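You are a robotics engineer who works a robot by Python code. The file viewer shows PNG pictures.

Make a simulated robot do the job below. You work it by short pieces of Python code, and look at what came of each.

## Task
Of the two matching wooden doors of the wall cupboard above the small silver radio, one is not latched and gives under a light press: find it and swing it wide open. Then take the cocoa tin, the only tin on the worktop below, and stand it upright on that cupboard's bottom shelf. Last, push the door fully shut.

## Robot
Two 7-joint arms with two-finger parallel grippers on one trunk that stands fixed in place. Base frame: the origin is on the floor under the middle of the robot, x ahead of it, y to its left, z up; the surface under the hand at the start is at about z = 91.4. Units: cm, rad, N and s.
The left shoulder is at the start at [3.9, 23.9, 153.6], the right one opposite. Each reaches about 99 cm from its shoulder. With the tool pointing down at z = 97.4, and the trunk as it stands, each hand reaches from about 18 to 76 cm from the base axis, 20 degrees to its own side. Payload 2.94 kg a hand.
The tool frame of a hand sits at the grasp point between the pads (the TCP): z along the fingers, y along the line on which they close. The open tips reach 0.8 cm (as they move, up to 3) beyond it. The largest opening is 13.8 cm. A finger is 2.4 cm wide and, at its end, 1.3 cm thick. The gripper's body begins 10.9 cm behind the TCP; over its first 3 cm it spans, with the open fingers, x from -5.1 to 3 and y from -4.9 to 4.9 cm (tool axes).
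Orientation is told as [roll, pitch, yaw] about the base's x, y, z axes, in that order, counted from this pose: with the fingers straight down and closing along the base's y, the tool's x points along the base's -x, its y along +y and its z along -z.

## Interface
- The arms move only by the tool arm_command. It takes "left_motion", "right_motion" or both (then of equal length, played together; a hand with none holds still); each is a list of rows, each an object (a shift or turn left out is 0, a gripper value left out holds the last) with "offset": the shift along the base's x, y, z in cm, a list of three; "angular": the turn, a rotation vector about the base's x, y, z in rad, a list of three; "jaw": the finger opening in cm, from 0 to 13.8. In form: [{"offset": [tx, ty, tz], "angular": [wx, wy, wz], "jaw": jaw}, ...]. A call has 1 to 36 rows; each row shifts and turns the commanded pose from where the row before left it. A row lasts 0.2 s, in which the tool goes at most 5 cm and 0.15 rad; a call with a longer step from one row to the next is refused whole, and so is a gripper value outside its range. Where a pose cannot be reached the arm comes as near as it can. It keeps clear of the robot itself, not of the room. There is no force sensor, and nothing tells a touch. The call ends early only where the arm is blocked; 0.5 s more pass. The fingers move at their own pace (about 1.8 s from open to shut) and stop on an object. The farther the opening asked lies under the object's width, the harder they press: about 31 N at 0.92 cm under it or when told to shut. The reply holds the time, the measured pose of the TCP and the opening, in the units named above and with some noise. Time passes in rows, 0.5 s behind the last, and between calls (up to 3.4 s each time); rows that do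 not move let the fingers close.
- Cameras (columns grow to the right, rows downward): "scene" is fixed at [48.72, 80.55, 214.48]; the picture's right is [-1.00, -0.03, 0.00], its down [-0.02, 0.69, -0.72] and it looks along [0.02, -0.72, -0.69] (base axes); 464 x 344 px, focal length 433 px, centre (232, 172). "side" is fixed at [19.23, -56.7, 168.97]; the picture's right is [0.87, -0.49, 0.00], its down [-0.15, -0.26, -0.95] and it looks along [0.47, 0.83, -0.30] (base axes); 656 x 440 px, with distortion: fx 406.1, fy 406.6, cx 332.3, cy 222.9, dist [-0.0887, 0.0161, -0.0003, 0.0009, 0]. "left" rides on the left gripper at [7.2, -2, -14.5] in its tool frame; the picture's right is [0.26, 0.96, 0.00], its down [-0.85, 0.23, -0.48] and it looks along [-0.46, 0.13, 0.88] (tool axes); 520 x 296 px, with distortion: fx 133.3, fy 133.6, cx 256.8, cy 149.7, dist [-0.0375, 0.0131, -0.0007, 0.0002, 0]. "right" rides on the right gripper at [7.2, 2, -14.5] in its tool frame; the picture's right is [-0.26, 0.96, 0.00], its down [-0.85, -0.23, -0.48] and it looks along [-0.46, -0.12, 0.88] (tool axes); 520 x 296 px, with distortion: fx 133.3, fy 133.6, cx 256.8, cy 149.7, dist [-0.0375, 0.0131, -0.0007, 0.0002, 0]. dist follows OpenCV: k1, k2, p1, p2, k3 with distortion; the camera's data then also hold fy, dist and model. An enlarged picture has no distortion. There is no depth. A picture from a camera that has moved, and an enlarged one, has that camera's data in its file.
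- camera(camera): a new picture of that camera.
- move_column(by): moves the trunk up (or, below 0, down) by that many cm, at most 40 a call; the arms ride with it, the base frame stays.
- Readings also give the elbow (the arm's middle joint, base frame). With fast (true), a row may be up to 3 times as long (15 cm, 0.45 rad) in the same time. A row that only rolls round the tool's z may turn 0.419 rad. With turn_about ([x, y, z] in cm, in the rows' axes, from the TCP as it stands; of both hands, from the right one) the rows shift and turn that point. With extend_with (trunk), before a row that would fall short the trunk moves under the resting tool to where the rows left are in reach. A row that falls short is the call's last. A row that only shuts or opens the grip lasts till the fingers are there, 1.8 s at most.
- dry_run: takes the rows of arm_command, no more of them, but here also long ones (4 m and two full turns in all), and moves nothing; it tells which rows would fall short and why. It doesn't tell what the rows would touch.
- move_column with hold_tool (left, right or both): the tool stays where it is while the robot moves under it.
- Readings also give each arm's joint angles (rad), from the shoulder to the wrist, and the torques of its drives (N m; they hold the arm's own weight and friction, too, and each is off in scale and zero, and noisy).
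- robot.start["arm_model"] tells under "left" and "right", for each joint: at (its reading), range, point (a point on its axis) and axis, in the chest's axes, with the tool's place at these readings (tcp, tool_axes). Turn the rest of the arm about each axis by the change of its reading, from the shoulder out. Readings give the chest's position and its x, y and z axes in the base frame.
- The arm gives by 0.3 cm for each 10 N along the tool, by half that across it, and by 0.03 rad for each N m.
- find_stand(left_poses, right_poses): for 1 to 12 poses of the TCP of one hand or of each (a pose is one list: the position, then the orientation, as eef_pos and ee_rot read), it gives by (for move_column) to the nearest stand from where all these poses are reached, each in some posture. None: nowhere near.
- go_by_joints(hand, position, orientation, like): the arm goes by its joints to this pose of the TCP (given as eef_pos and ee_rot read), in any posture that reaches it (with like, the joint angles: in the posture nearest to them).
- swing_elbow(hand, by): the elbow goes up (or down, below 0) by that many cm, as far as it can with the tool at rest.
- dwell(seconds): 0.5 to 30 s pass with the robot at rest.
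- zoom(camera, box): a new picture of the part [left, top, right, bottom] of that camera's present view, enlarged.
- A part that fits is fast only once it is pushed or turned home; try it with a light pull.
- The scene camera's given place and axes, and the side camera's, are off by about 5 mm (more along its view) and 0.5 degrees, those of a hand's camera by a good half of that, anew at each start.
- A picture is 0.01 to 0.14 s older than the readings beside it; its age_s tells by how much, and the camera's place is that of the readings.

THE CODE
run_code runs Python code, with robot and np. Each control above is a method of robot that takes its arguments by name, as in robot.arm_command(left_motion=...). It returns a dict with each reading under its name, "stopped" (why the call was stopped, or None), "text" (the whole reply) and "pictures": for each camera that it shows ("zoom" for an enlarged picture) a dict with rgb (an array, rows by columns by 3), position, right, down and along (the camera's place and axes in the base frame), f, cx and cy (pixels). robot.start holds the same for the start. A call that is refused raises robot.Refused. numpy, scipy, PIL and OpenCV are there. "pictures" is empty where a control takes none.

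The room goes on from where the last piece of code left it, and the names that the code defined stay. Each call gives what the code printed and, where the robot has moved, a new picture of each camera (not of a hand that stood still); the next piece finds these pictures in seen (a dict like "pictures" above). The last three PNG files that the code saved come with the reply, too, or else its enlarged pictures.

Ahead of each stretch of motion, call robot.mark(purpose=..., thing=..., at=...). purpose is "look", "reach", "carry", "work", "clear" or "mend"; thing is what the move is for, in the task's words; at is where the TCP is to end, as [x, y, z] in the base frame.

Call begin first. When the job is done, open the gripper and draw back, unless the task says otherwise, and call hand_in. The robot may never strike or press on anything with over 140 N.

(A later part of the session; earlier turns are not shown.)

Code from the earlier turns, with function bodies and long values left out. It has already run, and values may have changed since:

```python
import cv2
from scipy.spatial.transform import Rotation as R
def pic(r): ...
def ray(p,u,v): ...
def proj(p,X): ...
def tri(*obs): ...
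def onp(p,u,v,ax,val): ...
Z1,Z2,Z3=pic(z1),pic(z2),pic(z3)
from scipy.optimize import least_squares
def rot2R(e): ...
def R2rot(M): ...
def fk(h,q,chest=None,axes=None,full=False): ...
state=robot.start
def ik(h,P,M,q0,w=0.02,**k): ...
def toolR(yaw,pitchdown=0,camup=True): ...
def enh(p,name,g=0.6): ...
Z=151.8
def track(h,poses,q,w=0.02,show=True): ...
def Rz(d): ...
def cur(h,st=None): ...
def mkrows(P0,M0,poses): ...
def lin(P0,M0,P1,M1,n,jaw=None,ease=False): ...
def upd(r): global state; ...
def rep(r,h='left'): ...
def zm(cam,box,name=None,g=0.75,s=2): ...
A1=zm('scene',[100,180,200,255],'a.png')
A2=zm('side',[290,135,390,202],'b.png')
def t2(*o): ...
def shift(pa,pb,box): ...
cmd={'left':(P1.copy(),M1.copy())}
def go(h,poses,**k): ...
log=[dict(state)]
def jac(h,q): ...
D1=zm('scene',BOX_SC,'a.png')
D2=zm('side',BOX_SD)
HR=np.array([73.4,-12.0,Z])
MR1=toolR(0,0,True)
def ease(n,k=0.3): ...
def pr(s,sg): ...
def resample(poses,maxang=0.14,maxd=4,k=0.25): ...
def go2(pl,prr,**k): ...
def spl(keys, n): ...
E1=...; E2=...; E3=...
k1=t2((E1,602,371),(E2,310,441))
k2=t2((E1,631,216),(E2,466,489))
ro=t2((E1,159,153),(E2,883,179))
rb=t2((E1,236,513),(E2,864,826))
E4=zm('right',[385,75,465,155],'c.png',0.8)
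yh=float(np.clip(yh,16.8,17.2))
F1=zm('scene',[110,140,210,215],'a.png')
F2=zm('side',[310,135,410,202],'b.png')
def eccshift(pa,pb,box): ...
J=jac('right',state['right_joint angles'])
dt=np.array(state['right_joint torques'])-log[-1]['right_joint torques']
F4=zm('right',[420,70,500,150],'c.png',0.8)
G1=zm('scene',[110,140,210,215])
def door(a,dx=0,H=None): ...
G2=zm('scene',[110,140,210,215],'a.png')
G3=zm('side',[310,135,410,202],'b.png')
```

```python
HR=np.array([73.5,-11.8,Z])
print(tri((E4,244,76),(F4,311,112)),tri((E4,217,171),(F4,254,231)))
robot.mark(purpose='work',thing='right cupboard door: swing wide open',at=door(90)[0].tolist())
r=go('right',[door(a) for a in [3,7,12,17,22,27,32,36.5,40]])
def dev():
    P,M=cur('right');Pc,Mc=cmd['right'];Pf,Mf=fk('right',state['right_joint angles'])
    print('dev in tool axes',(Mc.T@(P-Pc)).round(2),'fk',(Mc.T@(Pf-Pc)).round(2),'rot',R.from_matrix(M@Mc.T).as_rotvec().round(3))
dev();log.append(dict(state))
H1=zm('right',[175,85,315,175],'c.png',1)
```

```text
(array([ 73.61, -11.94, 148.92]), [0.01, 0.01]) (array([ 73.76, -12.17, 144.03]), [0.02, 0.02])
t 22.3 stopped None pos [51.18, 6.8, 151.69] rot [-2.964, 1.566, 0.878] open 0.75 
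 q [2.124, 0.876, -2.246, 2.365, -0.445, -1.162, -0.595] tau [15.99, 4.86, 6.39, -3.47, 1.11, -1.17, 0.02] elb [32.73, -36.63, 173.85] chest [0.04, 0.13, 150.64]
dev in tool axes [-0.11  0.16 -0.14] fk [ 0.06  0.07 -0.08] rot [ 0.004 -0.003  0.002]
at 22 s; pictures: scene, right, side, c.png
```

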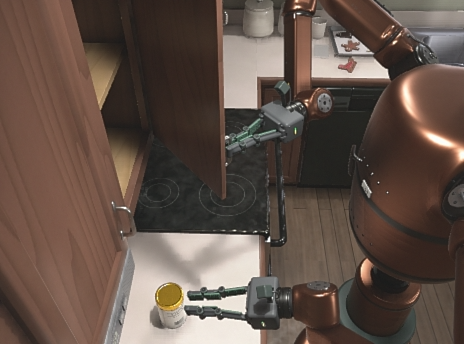

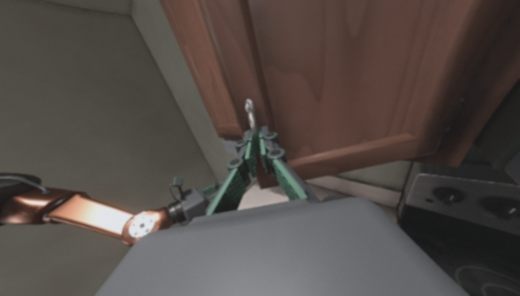

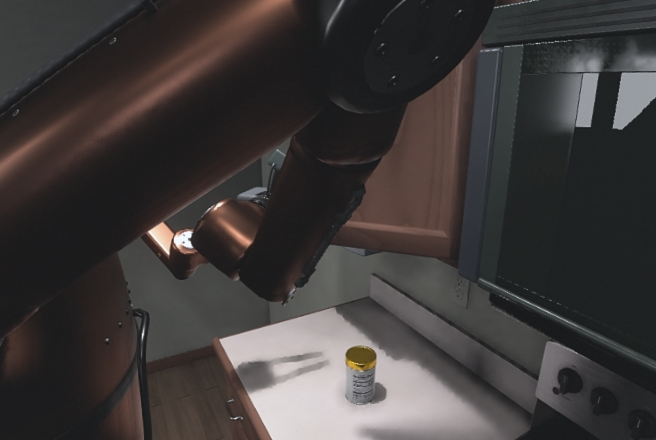

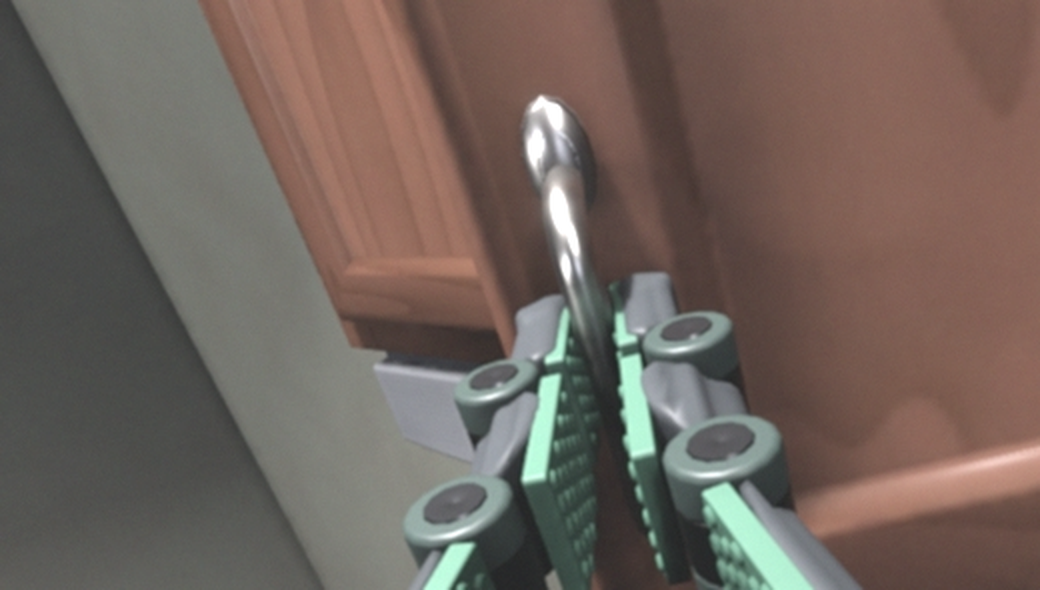

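```python
HR=np.array([73.7,-11.95,Z])
ps=[door(a) for a in [43,47,51.5,56,60,64,68,72,76,79.5,82]]
d=robot.dry_run(right_motion=mkrows(*cmd['right'],ps))['text'];print(d)
if 'every row' in d:
    r=go('right',ps);dev();log.append(dict(state))
    I1=zm('scene',[60,10,260,210],'a.png')
```

```text
every row is in reach
t 25.0 stopped None pos [44.42, -13.29, 151.56] rot [-0.559, 1.566, -2.268] open 0.81 
 q [2.117, 1.595, -2.213, 2.049, -2.501, -0.85, 1.1] tau [15.34, -1.73, 12.14, -5.14, 2.65, -0.34, 0.01] elb [15.6, -55.9, 169.08] chest [0.14, 0.01, 150.31]
dev in tool axes [-0.24  0.1  -0.2 ] fk [-0.11  0.15 -0.16] rot [-0.004  0.003  0.001]
at 25 s; pictures: scene, right, side, a.png
```

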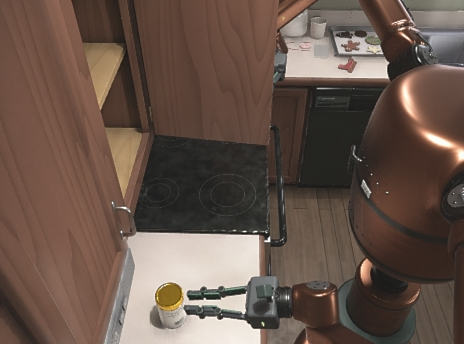

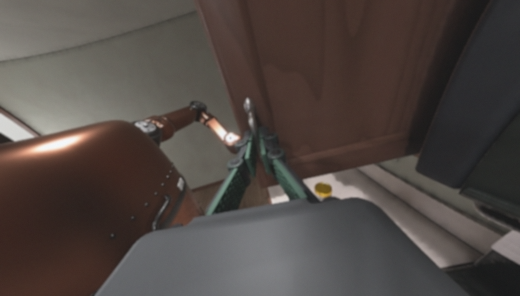

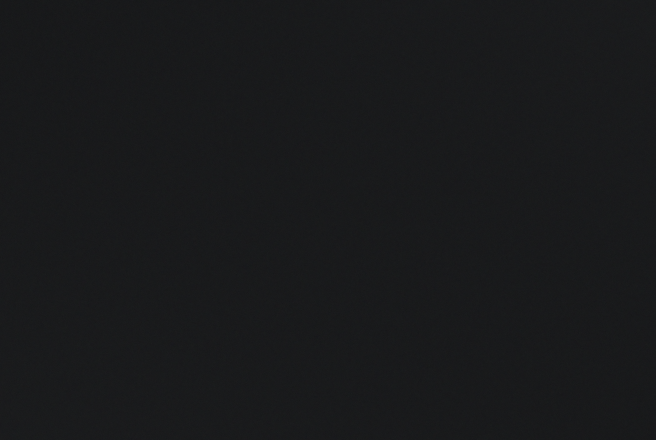

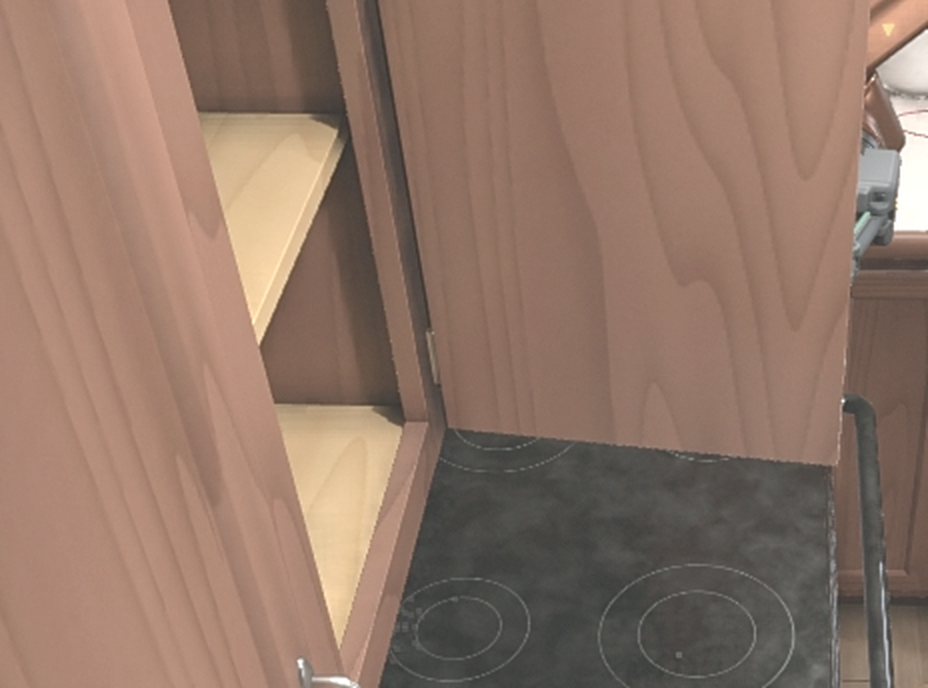

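```python
o=lambda p,u,v,ax,val:onp(p,u/2,v/2,ax,val)
print('door bottom corners',o(I1,447,428,2,140.3),o(I1,835,465,2,140.3))
print('rail top front corner',o(I1,427,422,0,74.0),'rail top back',o(I1,405,422,0,75.9),'rail near',o(I1,357,680,0,74.0),o(I1,340,650,0,75.9))
for y in [-12,-13,-14]: print(y,'bottom shelf/side',o(I1,275,403,1,y),o(I1,400,406,1,y),'upper shelf',o(I1,198,112,1,y),o(I1,338,114,1,y))
for z in [161,163,165]: print(z,'upper front edge',o(I1,338,122,2,z),o(I1,253,325,2,z))
I2=zm('right',[370,40,520,220],'a.png',0.6)
I3=zm('scene',[130,270,210,340],'b.png',1)
I4=zm('right',[290,165,360,205],'c.png',1)
```

```text
door bottom corners [ 72.43 -10.13 140.3 ] [ 42.05  -6.63 140.3 ]
rail top front corner [ 74.   -10.35 140.69] rail top back [ 75.9  -10.87 140.22] rail near [ 74.    16.67 140.82] [ 75.9   13.51 140.2 ]
-12 bottom shelf/side [ 86.38 -12.   140.97] [ 76.4  -12.   140.92] upper shelf [ 86.53 -12.   165.92] [ 76.97 -12.   165.94]
-13 bottom shelf/side [ 86.79 -13.   140.18] [ 76.7  -13.   140.13] upper shelf [ 86.94 -13.   165.4 ] [ 77.27 -13.   165.41]
-14 bottom shelf/side [ 87.19 -14.   139.39] [ 77.   -14.   139.33] upper shelf [ 87.34 -14.   164.88] [ 77.58 -14.   164.89]
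161 upper front edge [ 79.58 -20.19 161.  ] [ 79.35   5.58 161.  ]
163 upper front edge [ 78.43 -16.42 163.  ] [ 78.2    8.38 163.  ]
165 upper front edge [ 77.27 -12.65 165.  ] [ 77.06  11.18 165.  ]
at 25 s; pictures: a.png, b.png, c.png
```

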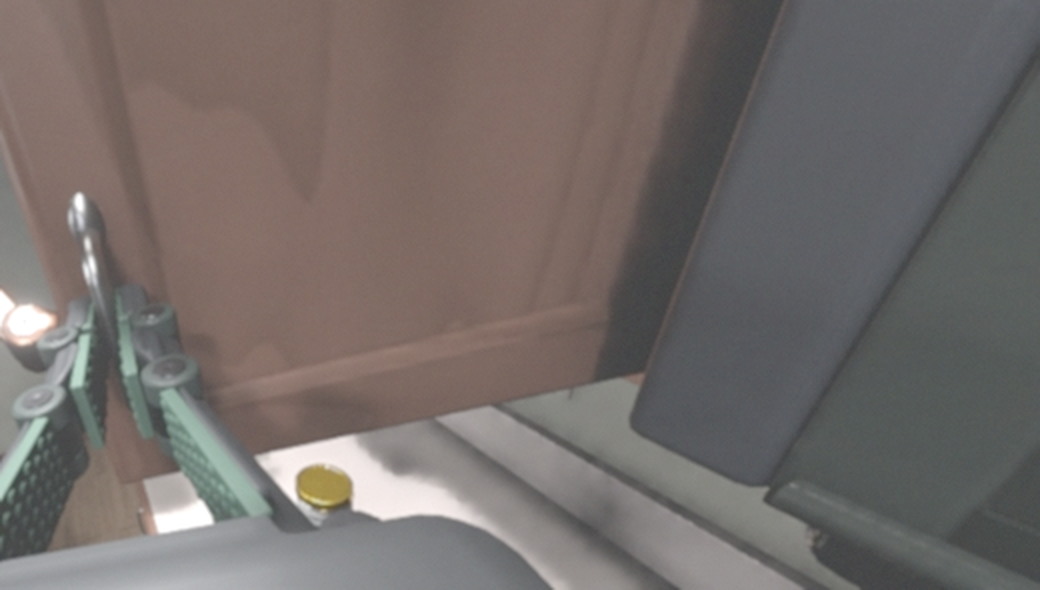

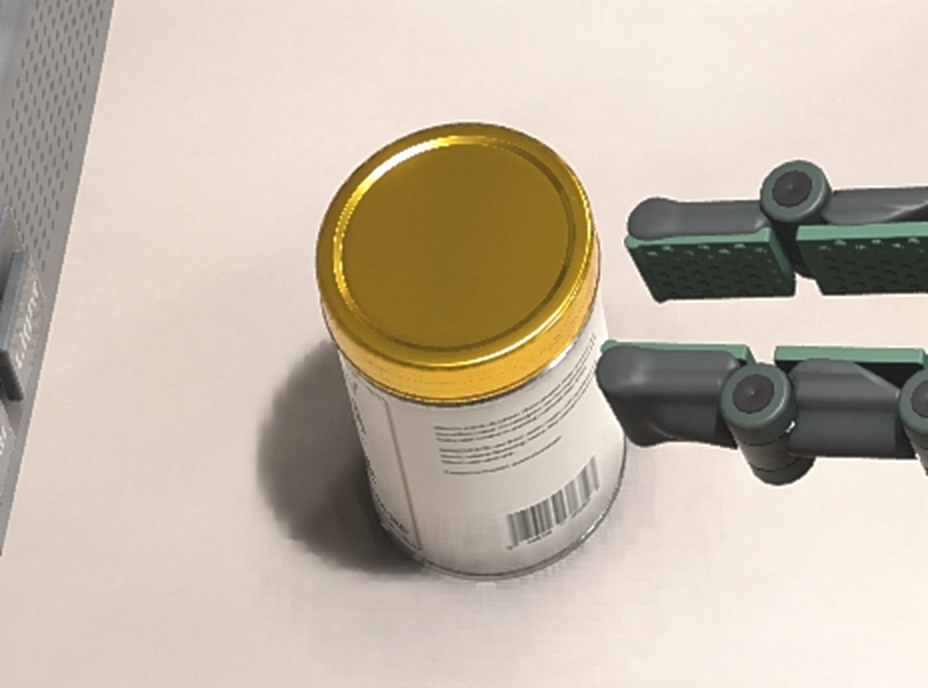

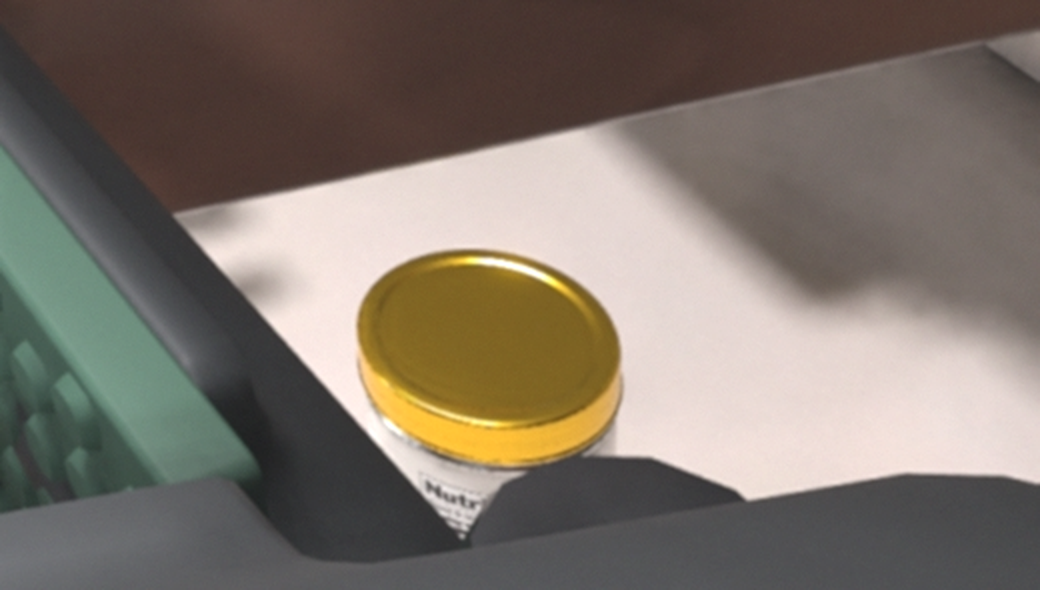

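```python
print('microwave corner',t2((E4,822,467),(I2,632,425)))
print('tin top',tri((Z3,330,130),(I3,228,121.5),(I4,244,168)),tri((I3,228,121.5),(I4,244,168)))
c=np.array([68.9,17.1,104.6])
print('lid dia',np.linalg.norm(o(I3,316,265,2,104.5)-o(I3,597,225,2,104.5)), np.linalg.norm(onp(Z3,263,135,2,104.5)-onp(Z3,398,133,2,104.5)))
print('body dia',np.linalg.norm(onp(Z3,263,305,2,91.6)-onp(Z3,390,305,2,91.6)))
YA,PI=-12,17
TG=np.array([68.9,17.0,99.3]);dz=toolR(YA,PI)[:,2]
pre=TG-9.5*dz
pl=spl([(0,58,33,129,-5,12),(5,58.3,24.5,112.5,-10,15.5),(10,*pre,YA,PI)],10)
rest=[(TG,toolR(YA,PI))]+spl([(0,*TG,YA,PI),(2,68,16.5,104,YA,PI),(8,62.5,11,128,YA,PI),(13,63,8,149,YA,PI),(17,76,6,150.5,YA,PI),(20,84,4.5,149,YA,PI)],10)
qs=track('left',pl[1::2]+rest,np.array(state['left_joint angles']))
P,M,pts,axs=fk('left',qs[5],full=True);print(pts.round(1),axs.round(2))
print(robot.dry_run(left_motion=mkrows(*cmd['left'],pl+rest))['text'])
```

```text
microwave corner (array([ 67.43, -14.8 , 141.37]), [1.06, 1.06])
tin top (array([ 69.15,  16.95, 104.64]), [0.37, 0.72, 0.58]) (array([ 69.13,  16.85, 104.25]), [0.6, 0.6])
lid dia 8.046794392800159 8.1823529623208
body dia 8.001612337522982
[ 58.1  29.2 121.6] [ 0.76  1.35 -1.57  2.07 -0.77 -0.96 -0.93] err 0.00 elb [ 18.  59. 145.] wr [ 33.  32. 128.]
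[ 58.2  25.9 115.2] [ 0.72  1.2  -1.6   1.94 -0.83 -0.97 -0.91] err 0.00 elb [ 21.  57. 140.] wr [ 34.  30. 122.]
[ 58.5  23.2 110. ] [ 0.7   1.07 -1.62  1.81 -0.87 -0.96 -0.89] err 0.00 elb [ 22.  54. 136.] wr [ 34.  28. 117.]
[ 59.1  20.8 105.6] [ 0.68  0.96 -1.64  1.68 -0.9  -0.95 -0.85] err 0.00 elb [ 23.  51. 133.] wr [ 35.  26. 113.]
[ 60.   18.9 102.1] [ 0.67  0.86 -1.65  1.55 -0.93 -0.93 -0.81] err 0.00 elb [ 24.  49. 131.] wr [ 36.  24. 110.]
[68.9 17.  99.3] [ 0.76  0.68 -1.64  1.19 -0.95 -0.76 -0.66] err 0.00 elb [ 28.  43. 129.] wr [ 45.  22. 107.]
[ 68.   16.5 104. ] [ 0.79  0.77 -1.63  1.39 -0.83 -0.82 -0.81] err 0.00 elb [ 28.  45. 132.] wr [ 44.  22. 112.]
[ 66.1  15.1 110.9] [ 0.86  0.87 -1.64  1.66 -0.67 -0.92 -0.99] err 0.00 elb [ 29.  48. 135.] wr [ 42.  20. 118.]
[ 63.7  12.9 119.4] [ 0.95  0.95 -1.64  1.94 -0.49 -1.07 -1.15] err 0.00 elb [ 30.  49. 139.] wr [ 40.  18. 127.]
[ 62.5  11.  128. ] [ 1.08  1.   -1.6   2.14 -0.3  -1.18 -1.27] err 0.00 elb [ 31.  49. 144.] wr [ 38.  16. 136.]
[ 62.6   9.7 138. ] [ 1.25  1.05 -1.53  2.28 -0.05 -1.25 -1.37] err 0.00 elb [ 32.  49. 150.] wr [ 39.  15. 146.]
[ 62.8   8.5 147. ] [ 1.42  1.08 -1.44  2.33  0.21 -1.28 -1.44] err 0.00 elb [ 33.  49. 156.] wr [ 39.  14. 155.]
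[ 64.6   7.5 149.6] [ 1.48  1.06 -1.41  2.27  0.29 -1.26 -1.47] err 0.00 elb [ 34.  47. 157.] wr [ 41.  13. 157.]
[ 72.4   6.5 150.4] [ 1.51  0.97 -1.41  2.01  0.33 -1.1  -1.54] err 0.00 elb [ 35.  45. 157.] wr [ 48.  12. 158.]
[ 78.8   5.5 150.3] [ 1.52  0.88 -1.42  1.78  0.35 -0.97 -1.59] err 0.00 elb [ 37.  42. 156.] wr [ 55.  11. 158.]
[ 84.    4.5 149. ] [ 1.52  0.77 -1.44  1.56  0.36 -0.85 -1.62] err 0.00 elb [ 39.  38. 155.] wr [ 60.  10. 157.]
[[  2.1  17.5 150.3]
 [  3.6  24.7 150.9]
 [ 10.8  31.  144.9]
 [ 28.2  43.  129.2]
 [ 34.6  39.8 120.2]
 [ 44.9  22.1 106.8]
 [ 50.   21.  105.2]] [[-0.   -0.96 -0.3 ]
 [ 0.72 -0.2   0.66]
 [-0.64 -0.56  0.53]
 [-0.74  0.26 -0.62]
 [-0.43  0.53  0.73]
 [-0.01  0.81 -0.59]
 [-0.94  0.2   0.29]]
every row is in reach
at 25 s; pictures: scene, side
```

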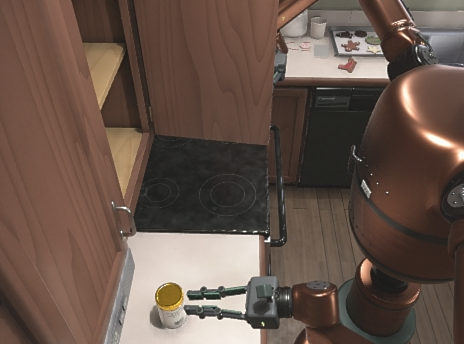

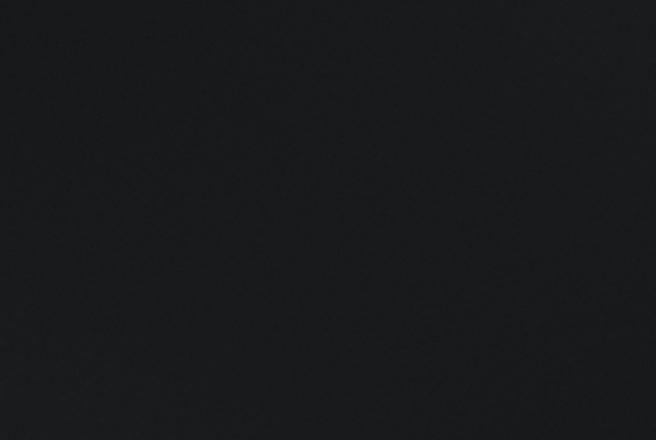

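```python
robot.mark(purpose='reach',thing='cocoa tin',at=pre.tolist())
pl=spl([(0,58,33,129,-5,12),(5,58.3,24.5,112.5,-10,15.5),(10,*pre,YA,PI)],11)
r=go2([p+(12.5,) for p in pl],[door(a) for a in [84,86,87.3,88]]);dev();log.append(dict(state))
J1=zm('left',[170,70,350,210],'a.png',1);J2=zm('scene',[130,265,230,340],'b.png',1)
```

```text
t 27.6 stopped None pos [60.24, 18.69, 102.32] rot [0.0, 1.278, 2.934] open 12.48 
 q [0.675, 0.853, -1.646, 1.538, -0.93, -0.929, -0.808] tau [23.34, 13.21, 6.81, 6.84, -0.67, -0.7, 0.08] elb [24.15, 48.76, 130.62] chest [0.06, -0.02, 150.55]
t 27.6 stopped None pos [44.73, -16.28, 151.72] rot [-0.333, 1.564, -1.937] open 0.73 
 q [2.089, 1.573, -2.218, 1.927, -2.587, -1.045, 1.169] tau [16.06, -2.11, 13.15, -5.7, 3.16, -0.26, 0.04] elb [16.9, -55.79, 168.8] chest [0.06, -0.02, 150.55]
dev in tool axes [-0.08  0.1  -0.14] fk [-0.06  0.06 -0.16] rot [-0.006  0.002  0.002]
at 28 s; pictures: scene, right, left, side, a.png, b.png
```

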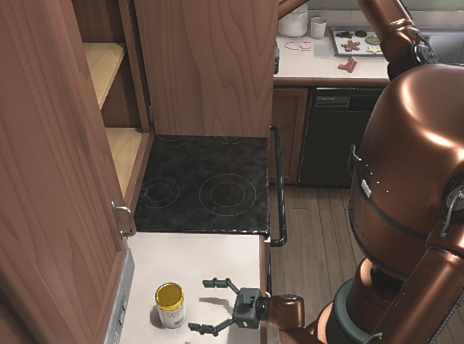

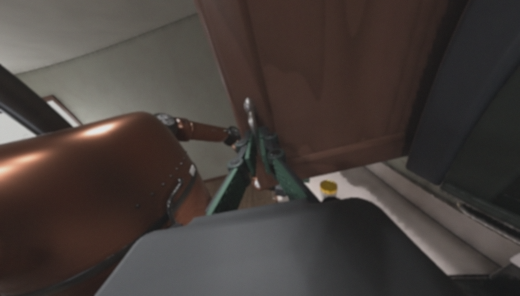

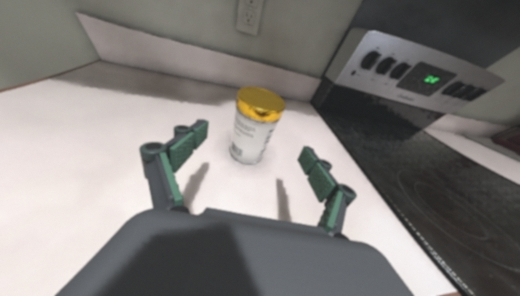

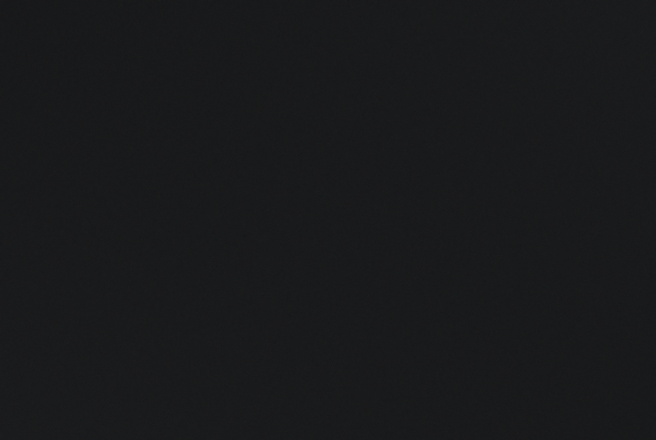

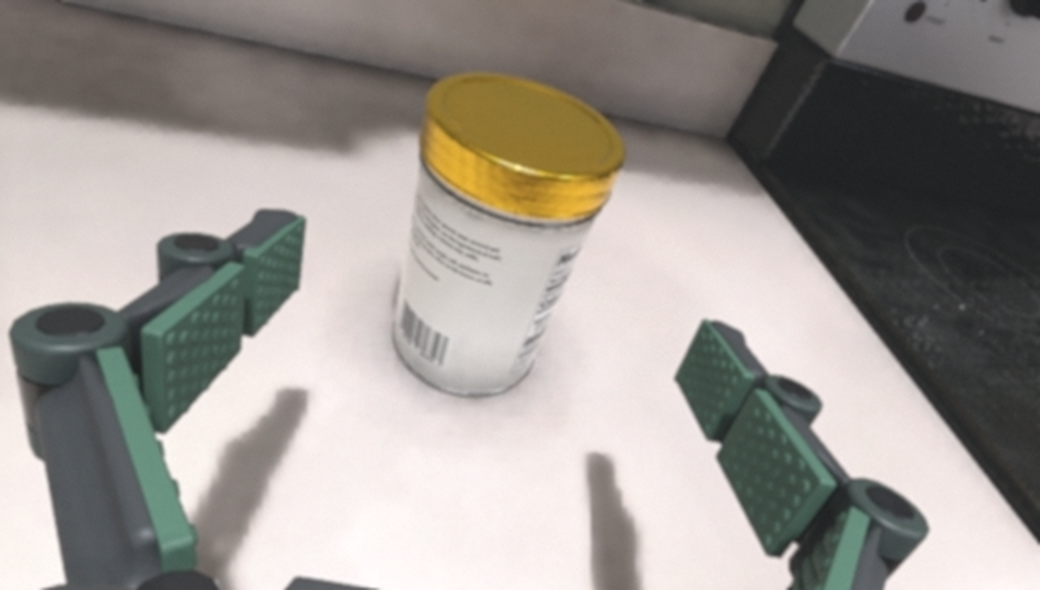

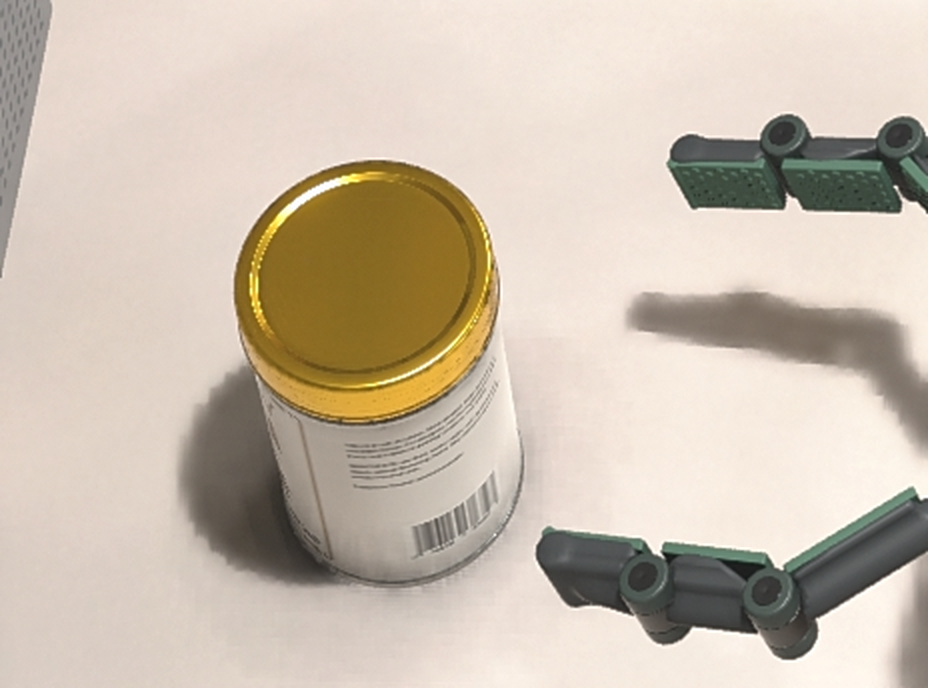

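```python
print('lid centre',t2((J1,523,124),(J2,364,274)),o(J1,523,124,2,104.4))
def circ(p,pts,z):
    X=np.array([o(p,u,v,2,z)[:2] for u,v in pts]);s=least_squares(lambda c:np.linalg.norm(X-c[:2],axis=1)-c[2],[69,17,4]);return s.x.round(2)
print('base',circ(J1,[(393,335),(405,362),(435,386),(470,395),(505,389),(530,370)],91.4))
print('lid',circ(J1,[(427,100),(445,79),(485,73),(540,84),(595,112),(624,150),(605,176),(550,174),(480,154),(440,127)],104.3))
print('base scene',circ(J2,[(293,535),(330,572),(385,586),(450,573),(505,530),(525,470)],91.4))
print('tips',t2((J1,302,217),(J2,547,530)),t2((J1,708,322),(J2,672,162)))
P,M=cur('left');print(P+M@np.array([1.2,0,1.0]))
```

```text
lid centre (array([ 68.49,  17.38, 104.54]), [0.08, 0.08]) [ 68.71  17.38 104.4 ]
base [69.66 16.88  4.  ]
lid [69.35 17.03  4.  ]
base scene [68.59 16.86  4.08]
tips (array([ 62.21,  24.7 , 103.43]), [0.15, 0.15]) (array([ 59.45,  12.65, 103.69]), [0.1, 0.1])
[ 61.51580468  18.42128106 103.18029795]
at 28 s; pictures: none, as the robot has not moved
```

```python
TG=np.array([68.9,16.95,99.2]);MT=toolR(YA,PI)
robot.mark(purpose='reach',thing='cocoa tin',at=TG.tolist())
ps=[(pre+(TG-pre)*s,MT,j) for s,j in [(0.18,12.5),(0.45,12.5),(0.72,12.5),(0.92,11),(1,10)]]+[(TG,MT,6.9)]
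r=go('left',ps);log.append(dict(state))
K1=zm('left',[170,60,350,220],'a.png',1);K2=zm('scene',[130,265,230,340],'b.png',1)
print('tin shift',shift(J2,K2,[120,80,250,180]))
```

```text
t 29.9 stopped None pos [68.97, 16.87, 99.32] rot [0.009, 1.275, 2.939] open 7.67 
 q [0.756, 0.675, -1.628, 1.178, -0.956, -0.757, -0.661] tau [27.02, 9.94, 6.87, 4.88, -0.39, -0.51, 0.21] elb [27.92, 42.91, 128.92] chest [0.05, -0.01, 150.55]
tin shift (0.85, -4.16, 0.82)
at 30 s; pictures: scene, left, side, a.png, b.png
```

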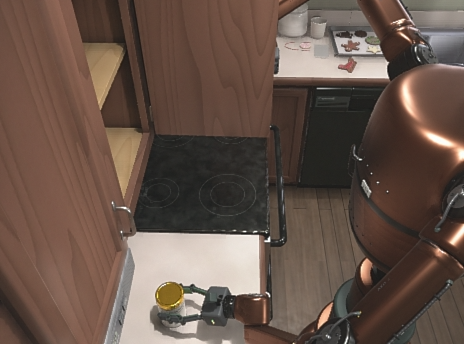

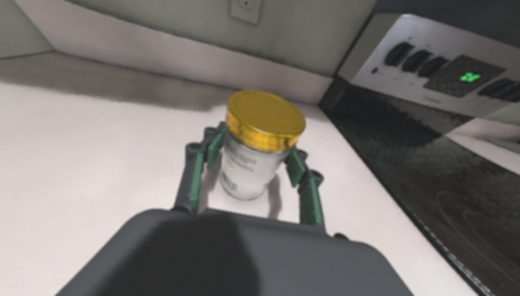

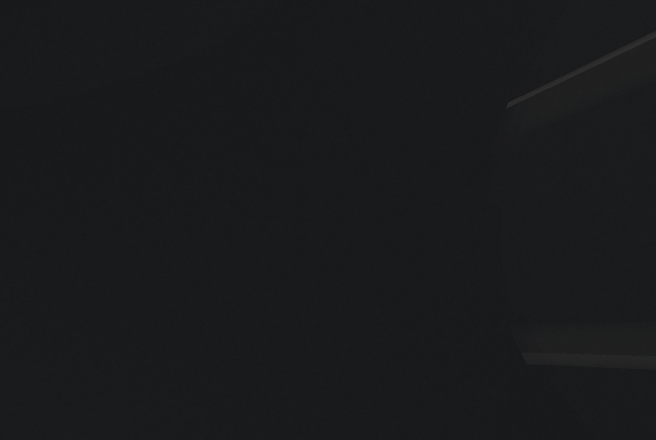

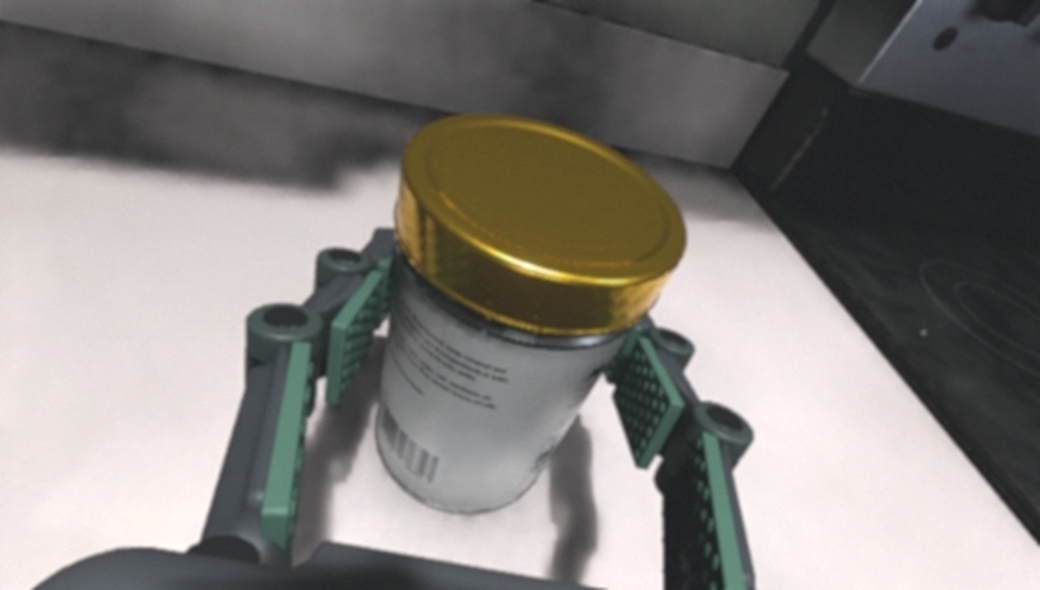

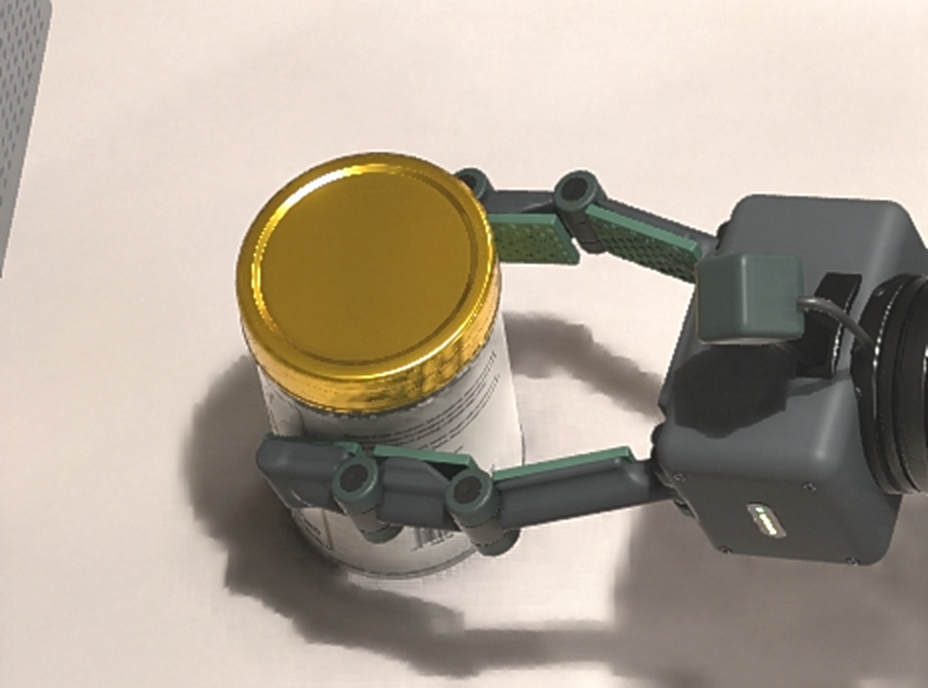

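```python
robot.mark(purpose='carry',thing='cocoa tin',at=[84,4.5,148.2])
ps=spl([(0,*TG,YA,PI),(1,68.85,16.95,100,YA,PI),(3,68,16.3,105,YA,PI),(7,65.3,13.5,120,YA,PI),(11,64,10,137,YA,PI),(14,64.5,8.2,148,YA,PI),(17,67,7.3,151,YA,PI)],17)
print(max(np.linalg.norm(r_['offset']) for r_ in mkrows(*cmd['left'],ps)))
r=go('left',ps);log.append(dict(state))
L1=zm('left',[170,60,350,220],'a.png',1);L2=zm('scene',[70,30,250,200],'b.png',0.8);L3=zm('left',[90,0,440,230],'c.png',0.6)
print('tin in hand',shift(K1,L1,[200,50,350,170]))
```

```text
4.487140593292256
t 34.4 stopped None pos [66.91, 7.24, 151.03] rot [0.002, 1.275, 2.933] open 7.67 
 q [1.477, 1.038, -1.372, 2.197, 0.318, -1.218, -1.518] tau [32.35, 11.47, 10.96, -1.35, -2.31, 0.02, 0.19] elb [33.86, 46.79, 156.98] chest [0.08, -0.02, 150.51]
tin in hand (-124.99, 58.08, 0.47)
at 34 s; pictures: scene, right, left, side, a.png, b.png, c.png
```

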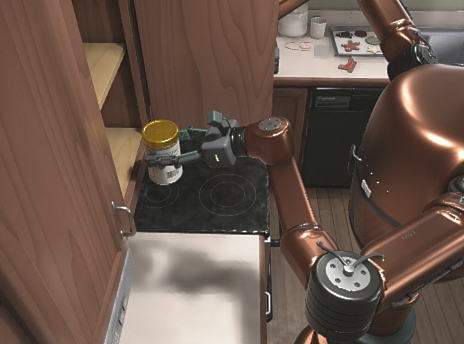

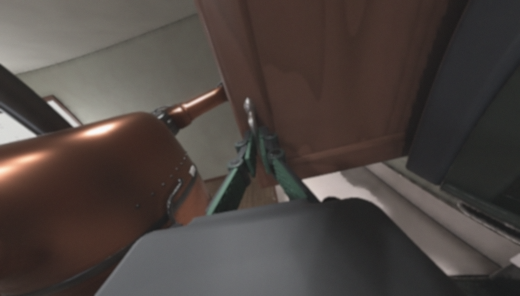

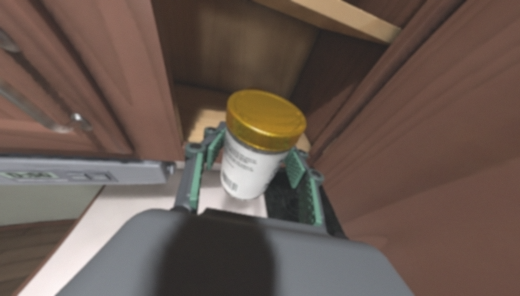

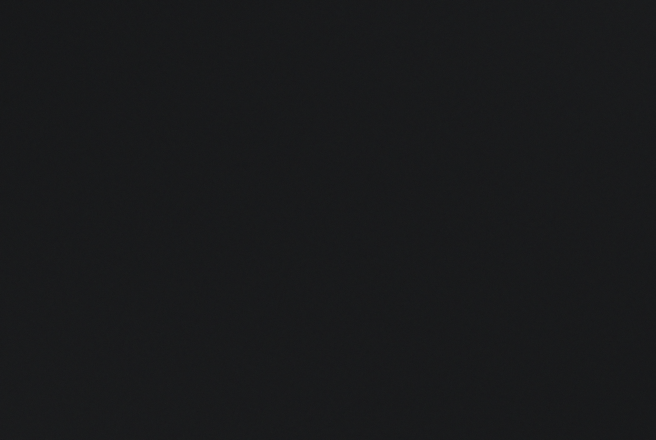

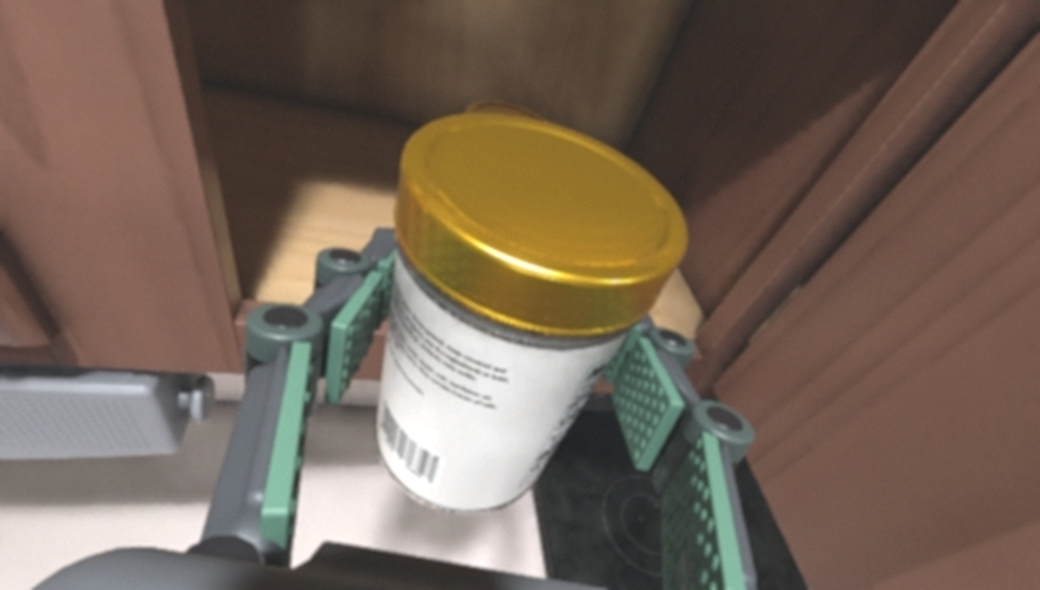

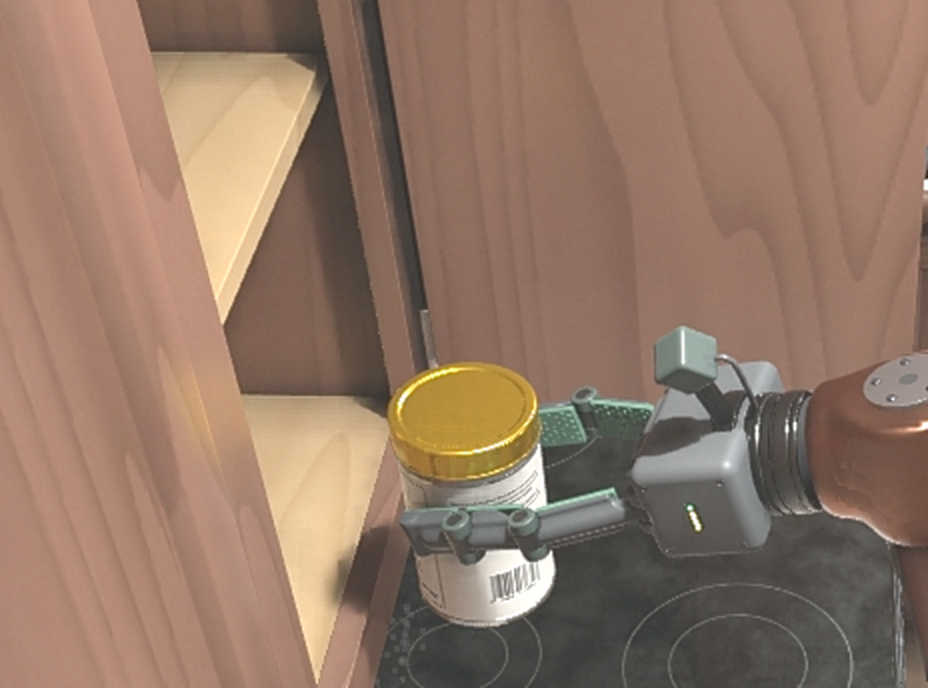

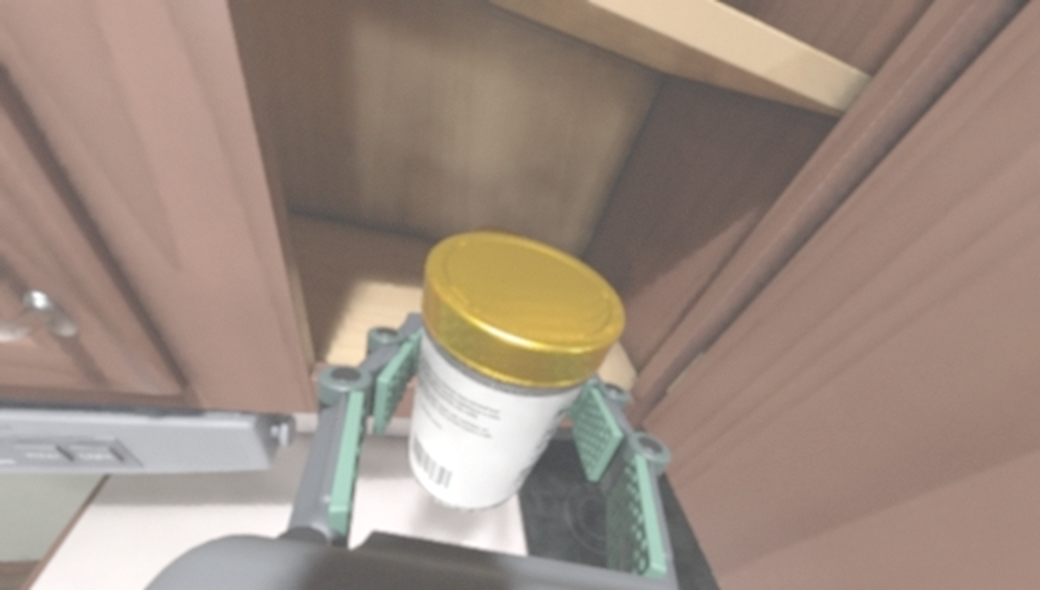

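```python
L4=zm('left',[225,72,305,112],'a.png',0.55)
L5=zm('scene',[95,115,165,215],'b.png',0.9)
for x in [85,90,95,100]: print(x,o(L1,468,110,0,x),o(L1,495,102,0,x),o(L1,543,118,0,x))
print('cam',L1['position'])
print('back edge of shelf',o(L1,205,88,2,140.2),o(L1,400,125,2,140.2),'right edge',o(L1,680,270,2,140.2),o(L1,705,315,2,140.2))
print('rail left corner',o(L1,236,322,0,74),o(L1,243,300,0,75.9))
print('upper shelf front bottom',o(L3,840,115,0,77.2),o(L3,590,0,0,77.2),'top',o(L3,870,77,0,77.2),o(L3,717,0,0,77.2))
# what part of the shelf does the scene camera see?
for uv in [(242,397),(280,540),(315,680)]: print('scene limit',o(L2,*uv,2,140.2))
```

```text
85 [ 85.     7.3  150.36] [ 85.     5.81 151.14] [ 85.     2.66 150.81]
90 [ 90.     6.53 148.35] [ 90.     4.8  149.27] [ 90.     1.1  148.88]
95 [ 95.     5.77 146.35] [ 95.     3.78 147.4 ] [ 95.    -0.45 146.95]
100 [100.     5.   144.34] [100.     2.76 145.53] [100.    -2.01 145.02]
cam [ 55.71  11.78 162.1 ]
back edge of shelf [103.4   27.66 140.2 ] [103.44  10.73 140.2 ] right edge [ 85.79 -13.65 140.2 ] [ 80.26 -13.62 140.2 ]
rail left corner [ 74.    18.39 142.06] [ 75.9   18.52 141.76]
upper shelf front bottom [ 77.2  -10.76 164.07] [ 77.2    5.4  164.25] top [ 77.2  -10.79 165.73] [ 77.2   -0.31 165.76]
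scene limit [ 86.66 -12.56 140.2 ]
scene limit [ 80.83   1.56 140.2 ]
scene limit [ 76.15  13.22 140.2 ]
at 34 s; pictures: a.png, b.png
```

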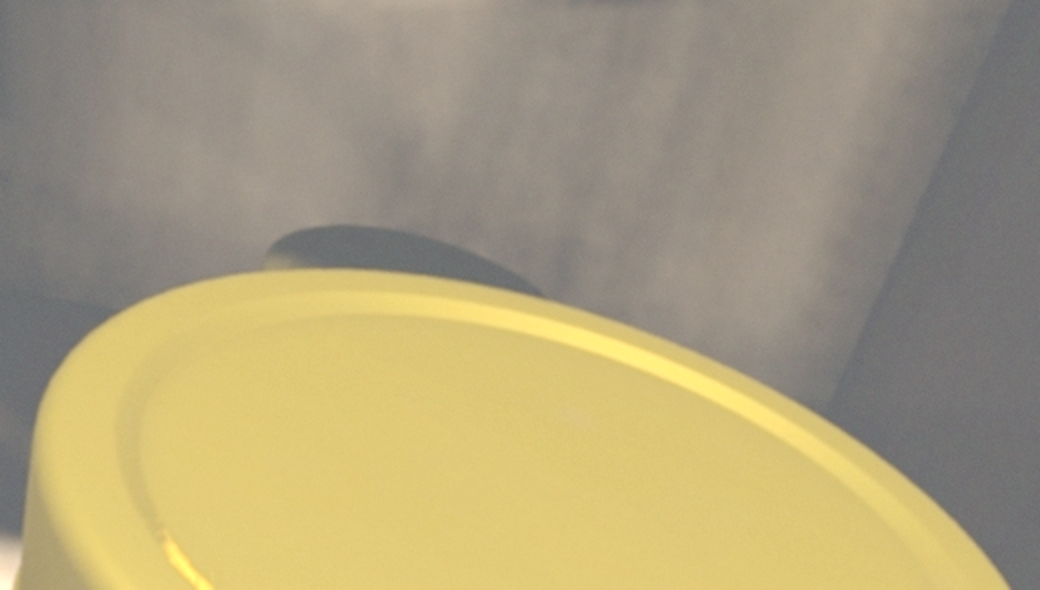

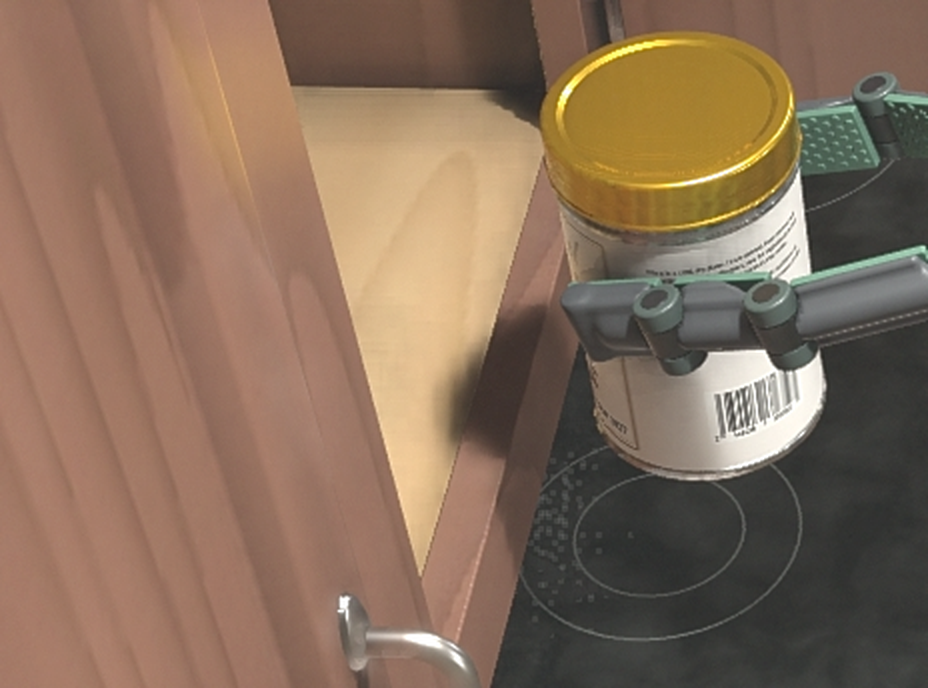

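```python
ps=spl([(0,67,7.3,151,YA,PI),(3,71.3,5,151,-21,PI),(6,75,2.8,151,-28,PI)],6)
ext=[([82,-1,151],toolR(-28,PI)),([82,-1,148],toolR(-28,PI))]
track('left',[ps[-1]]+ext,np.array(state['left_joint angles']))
d=robot.dry_run(left_motion=mkrows(*cmd['left'],ps+ext))['text'];print(d)
if 'every row' in d:
    r=go('left',ps);log.append(dict(state))
    N1=zm('left',[150,50,350,200],'a.png',0.6);N2=zm('scene',[70,30,250,200],'b.png',0.8)
```

```text
[ 75.    2.8 151. ] [ 1.48  0.97 -1.38  1.87  0.39 -0.7  -1.73] err 0.00 elb [ 35.  45. 156.] wr [ 53.  14. 159.]
[ 82  -1 151] [ 1.54  0.79 -1.41  1.57  0.46 -0.59 -1.8 ] err 0.00 elb [ 39.  39. 156.] wr [ 60.  11. 159.]
[ 82  -1 148] [ 1.47  0.78 -1.4   1.56  0.38 -0.59 -1.77] err 0.00 elb [ 39.  39. 154.] wr [ 60.  11. 156.]
every row is in reach
t 36.1 stopped None pos [74.9, 2.8, 151.06] rot [0.015, 1.274, 2.664] open 7.67 
 q [1.48, 0.976, -1.374, 1.869, 0.401, -0.696, -1.733] tau [37.57, 13.46, 12.88, -1.45, -1.78, 0.36, 0.18] elb [35.3, 45.15, 156.37] chest [0.09, -0.03, 150.51]
at 36 s; pictures: scene, left, side, a.png, b.png
```

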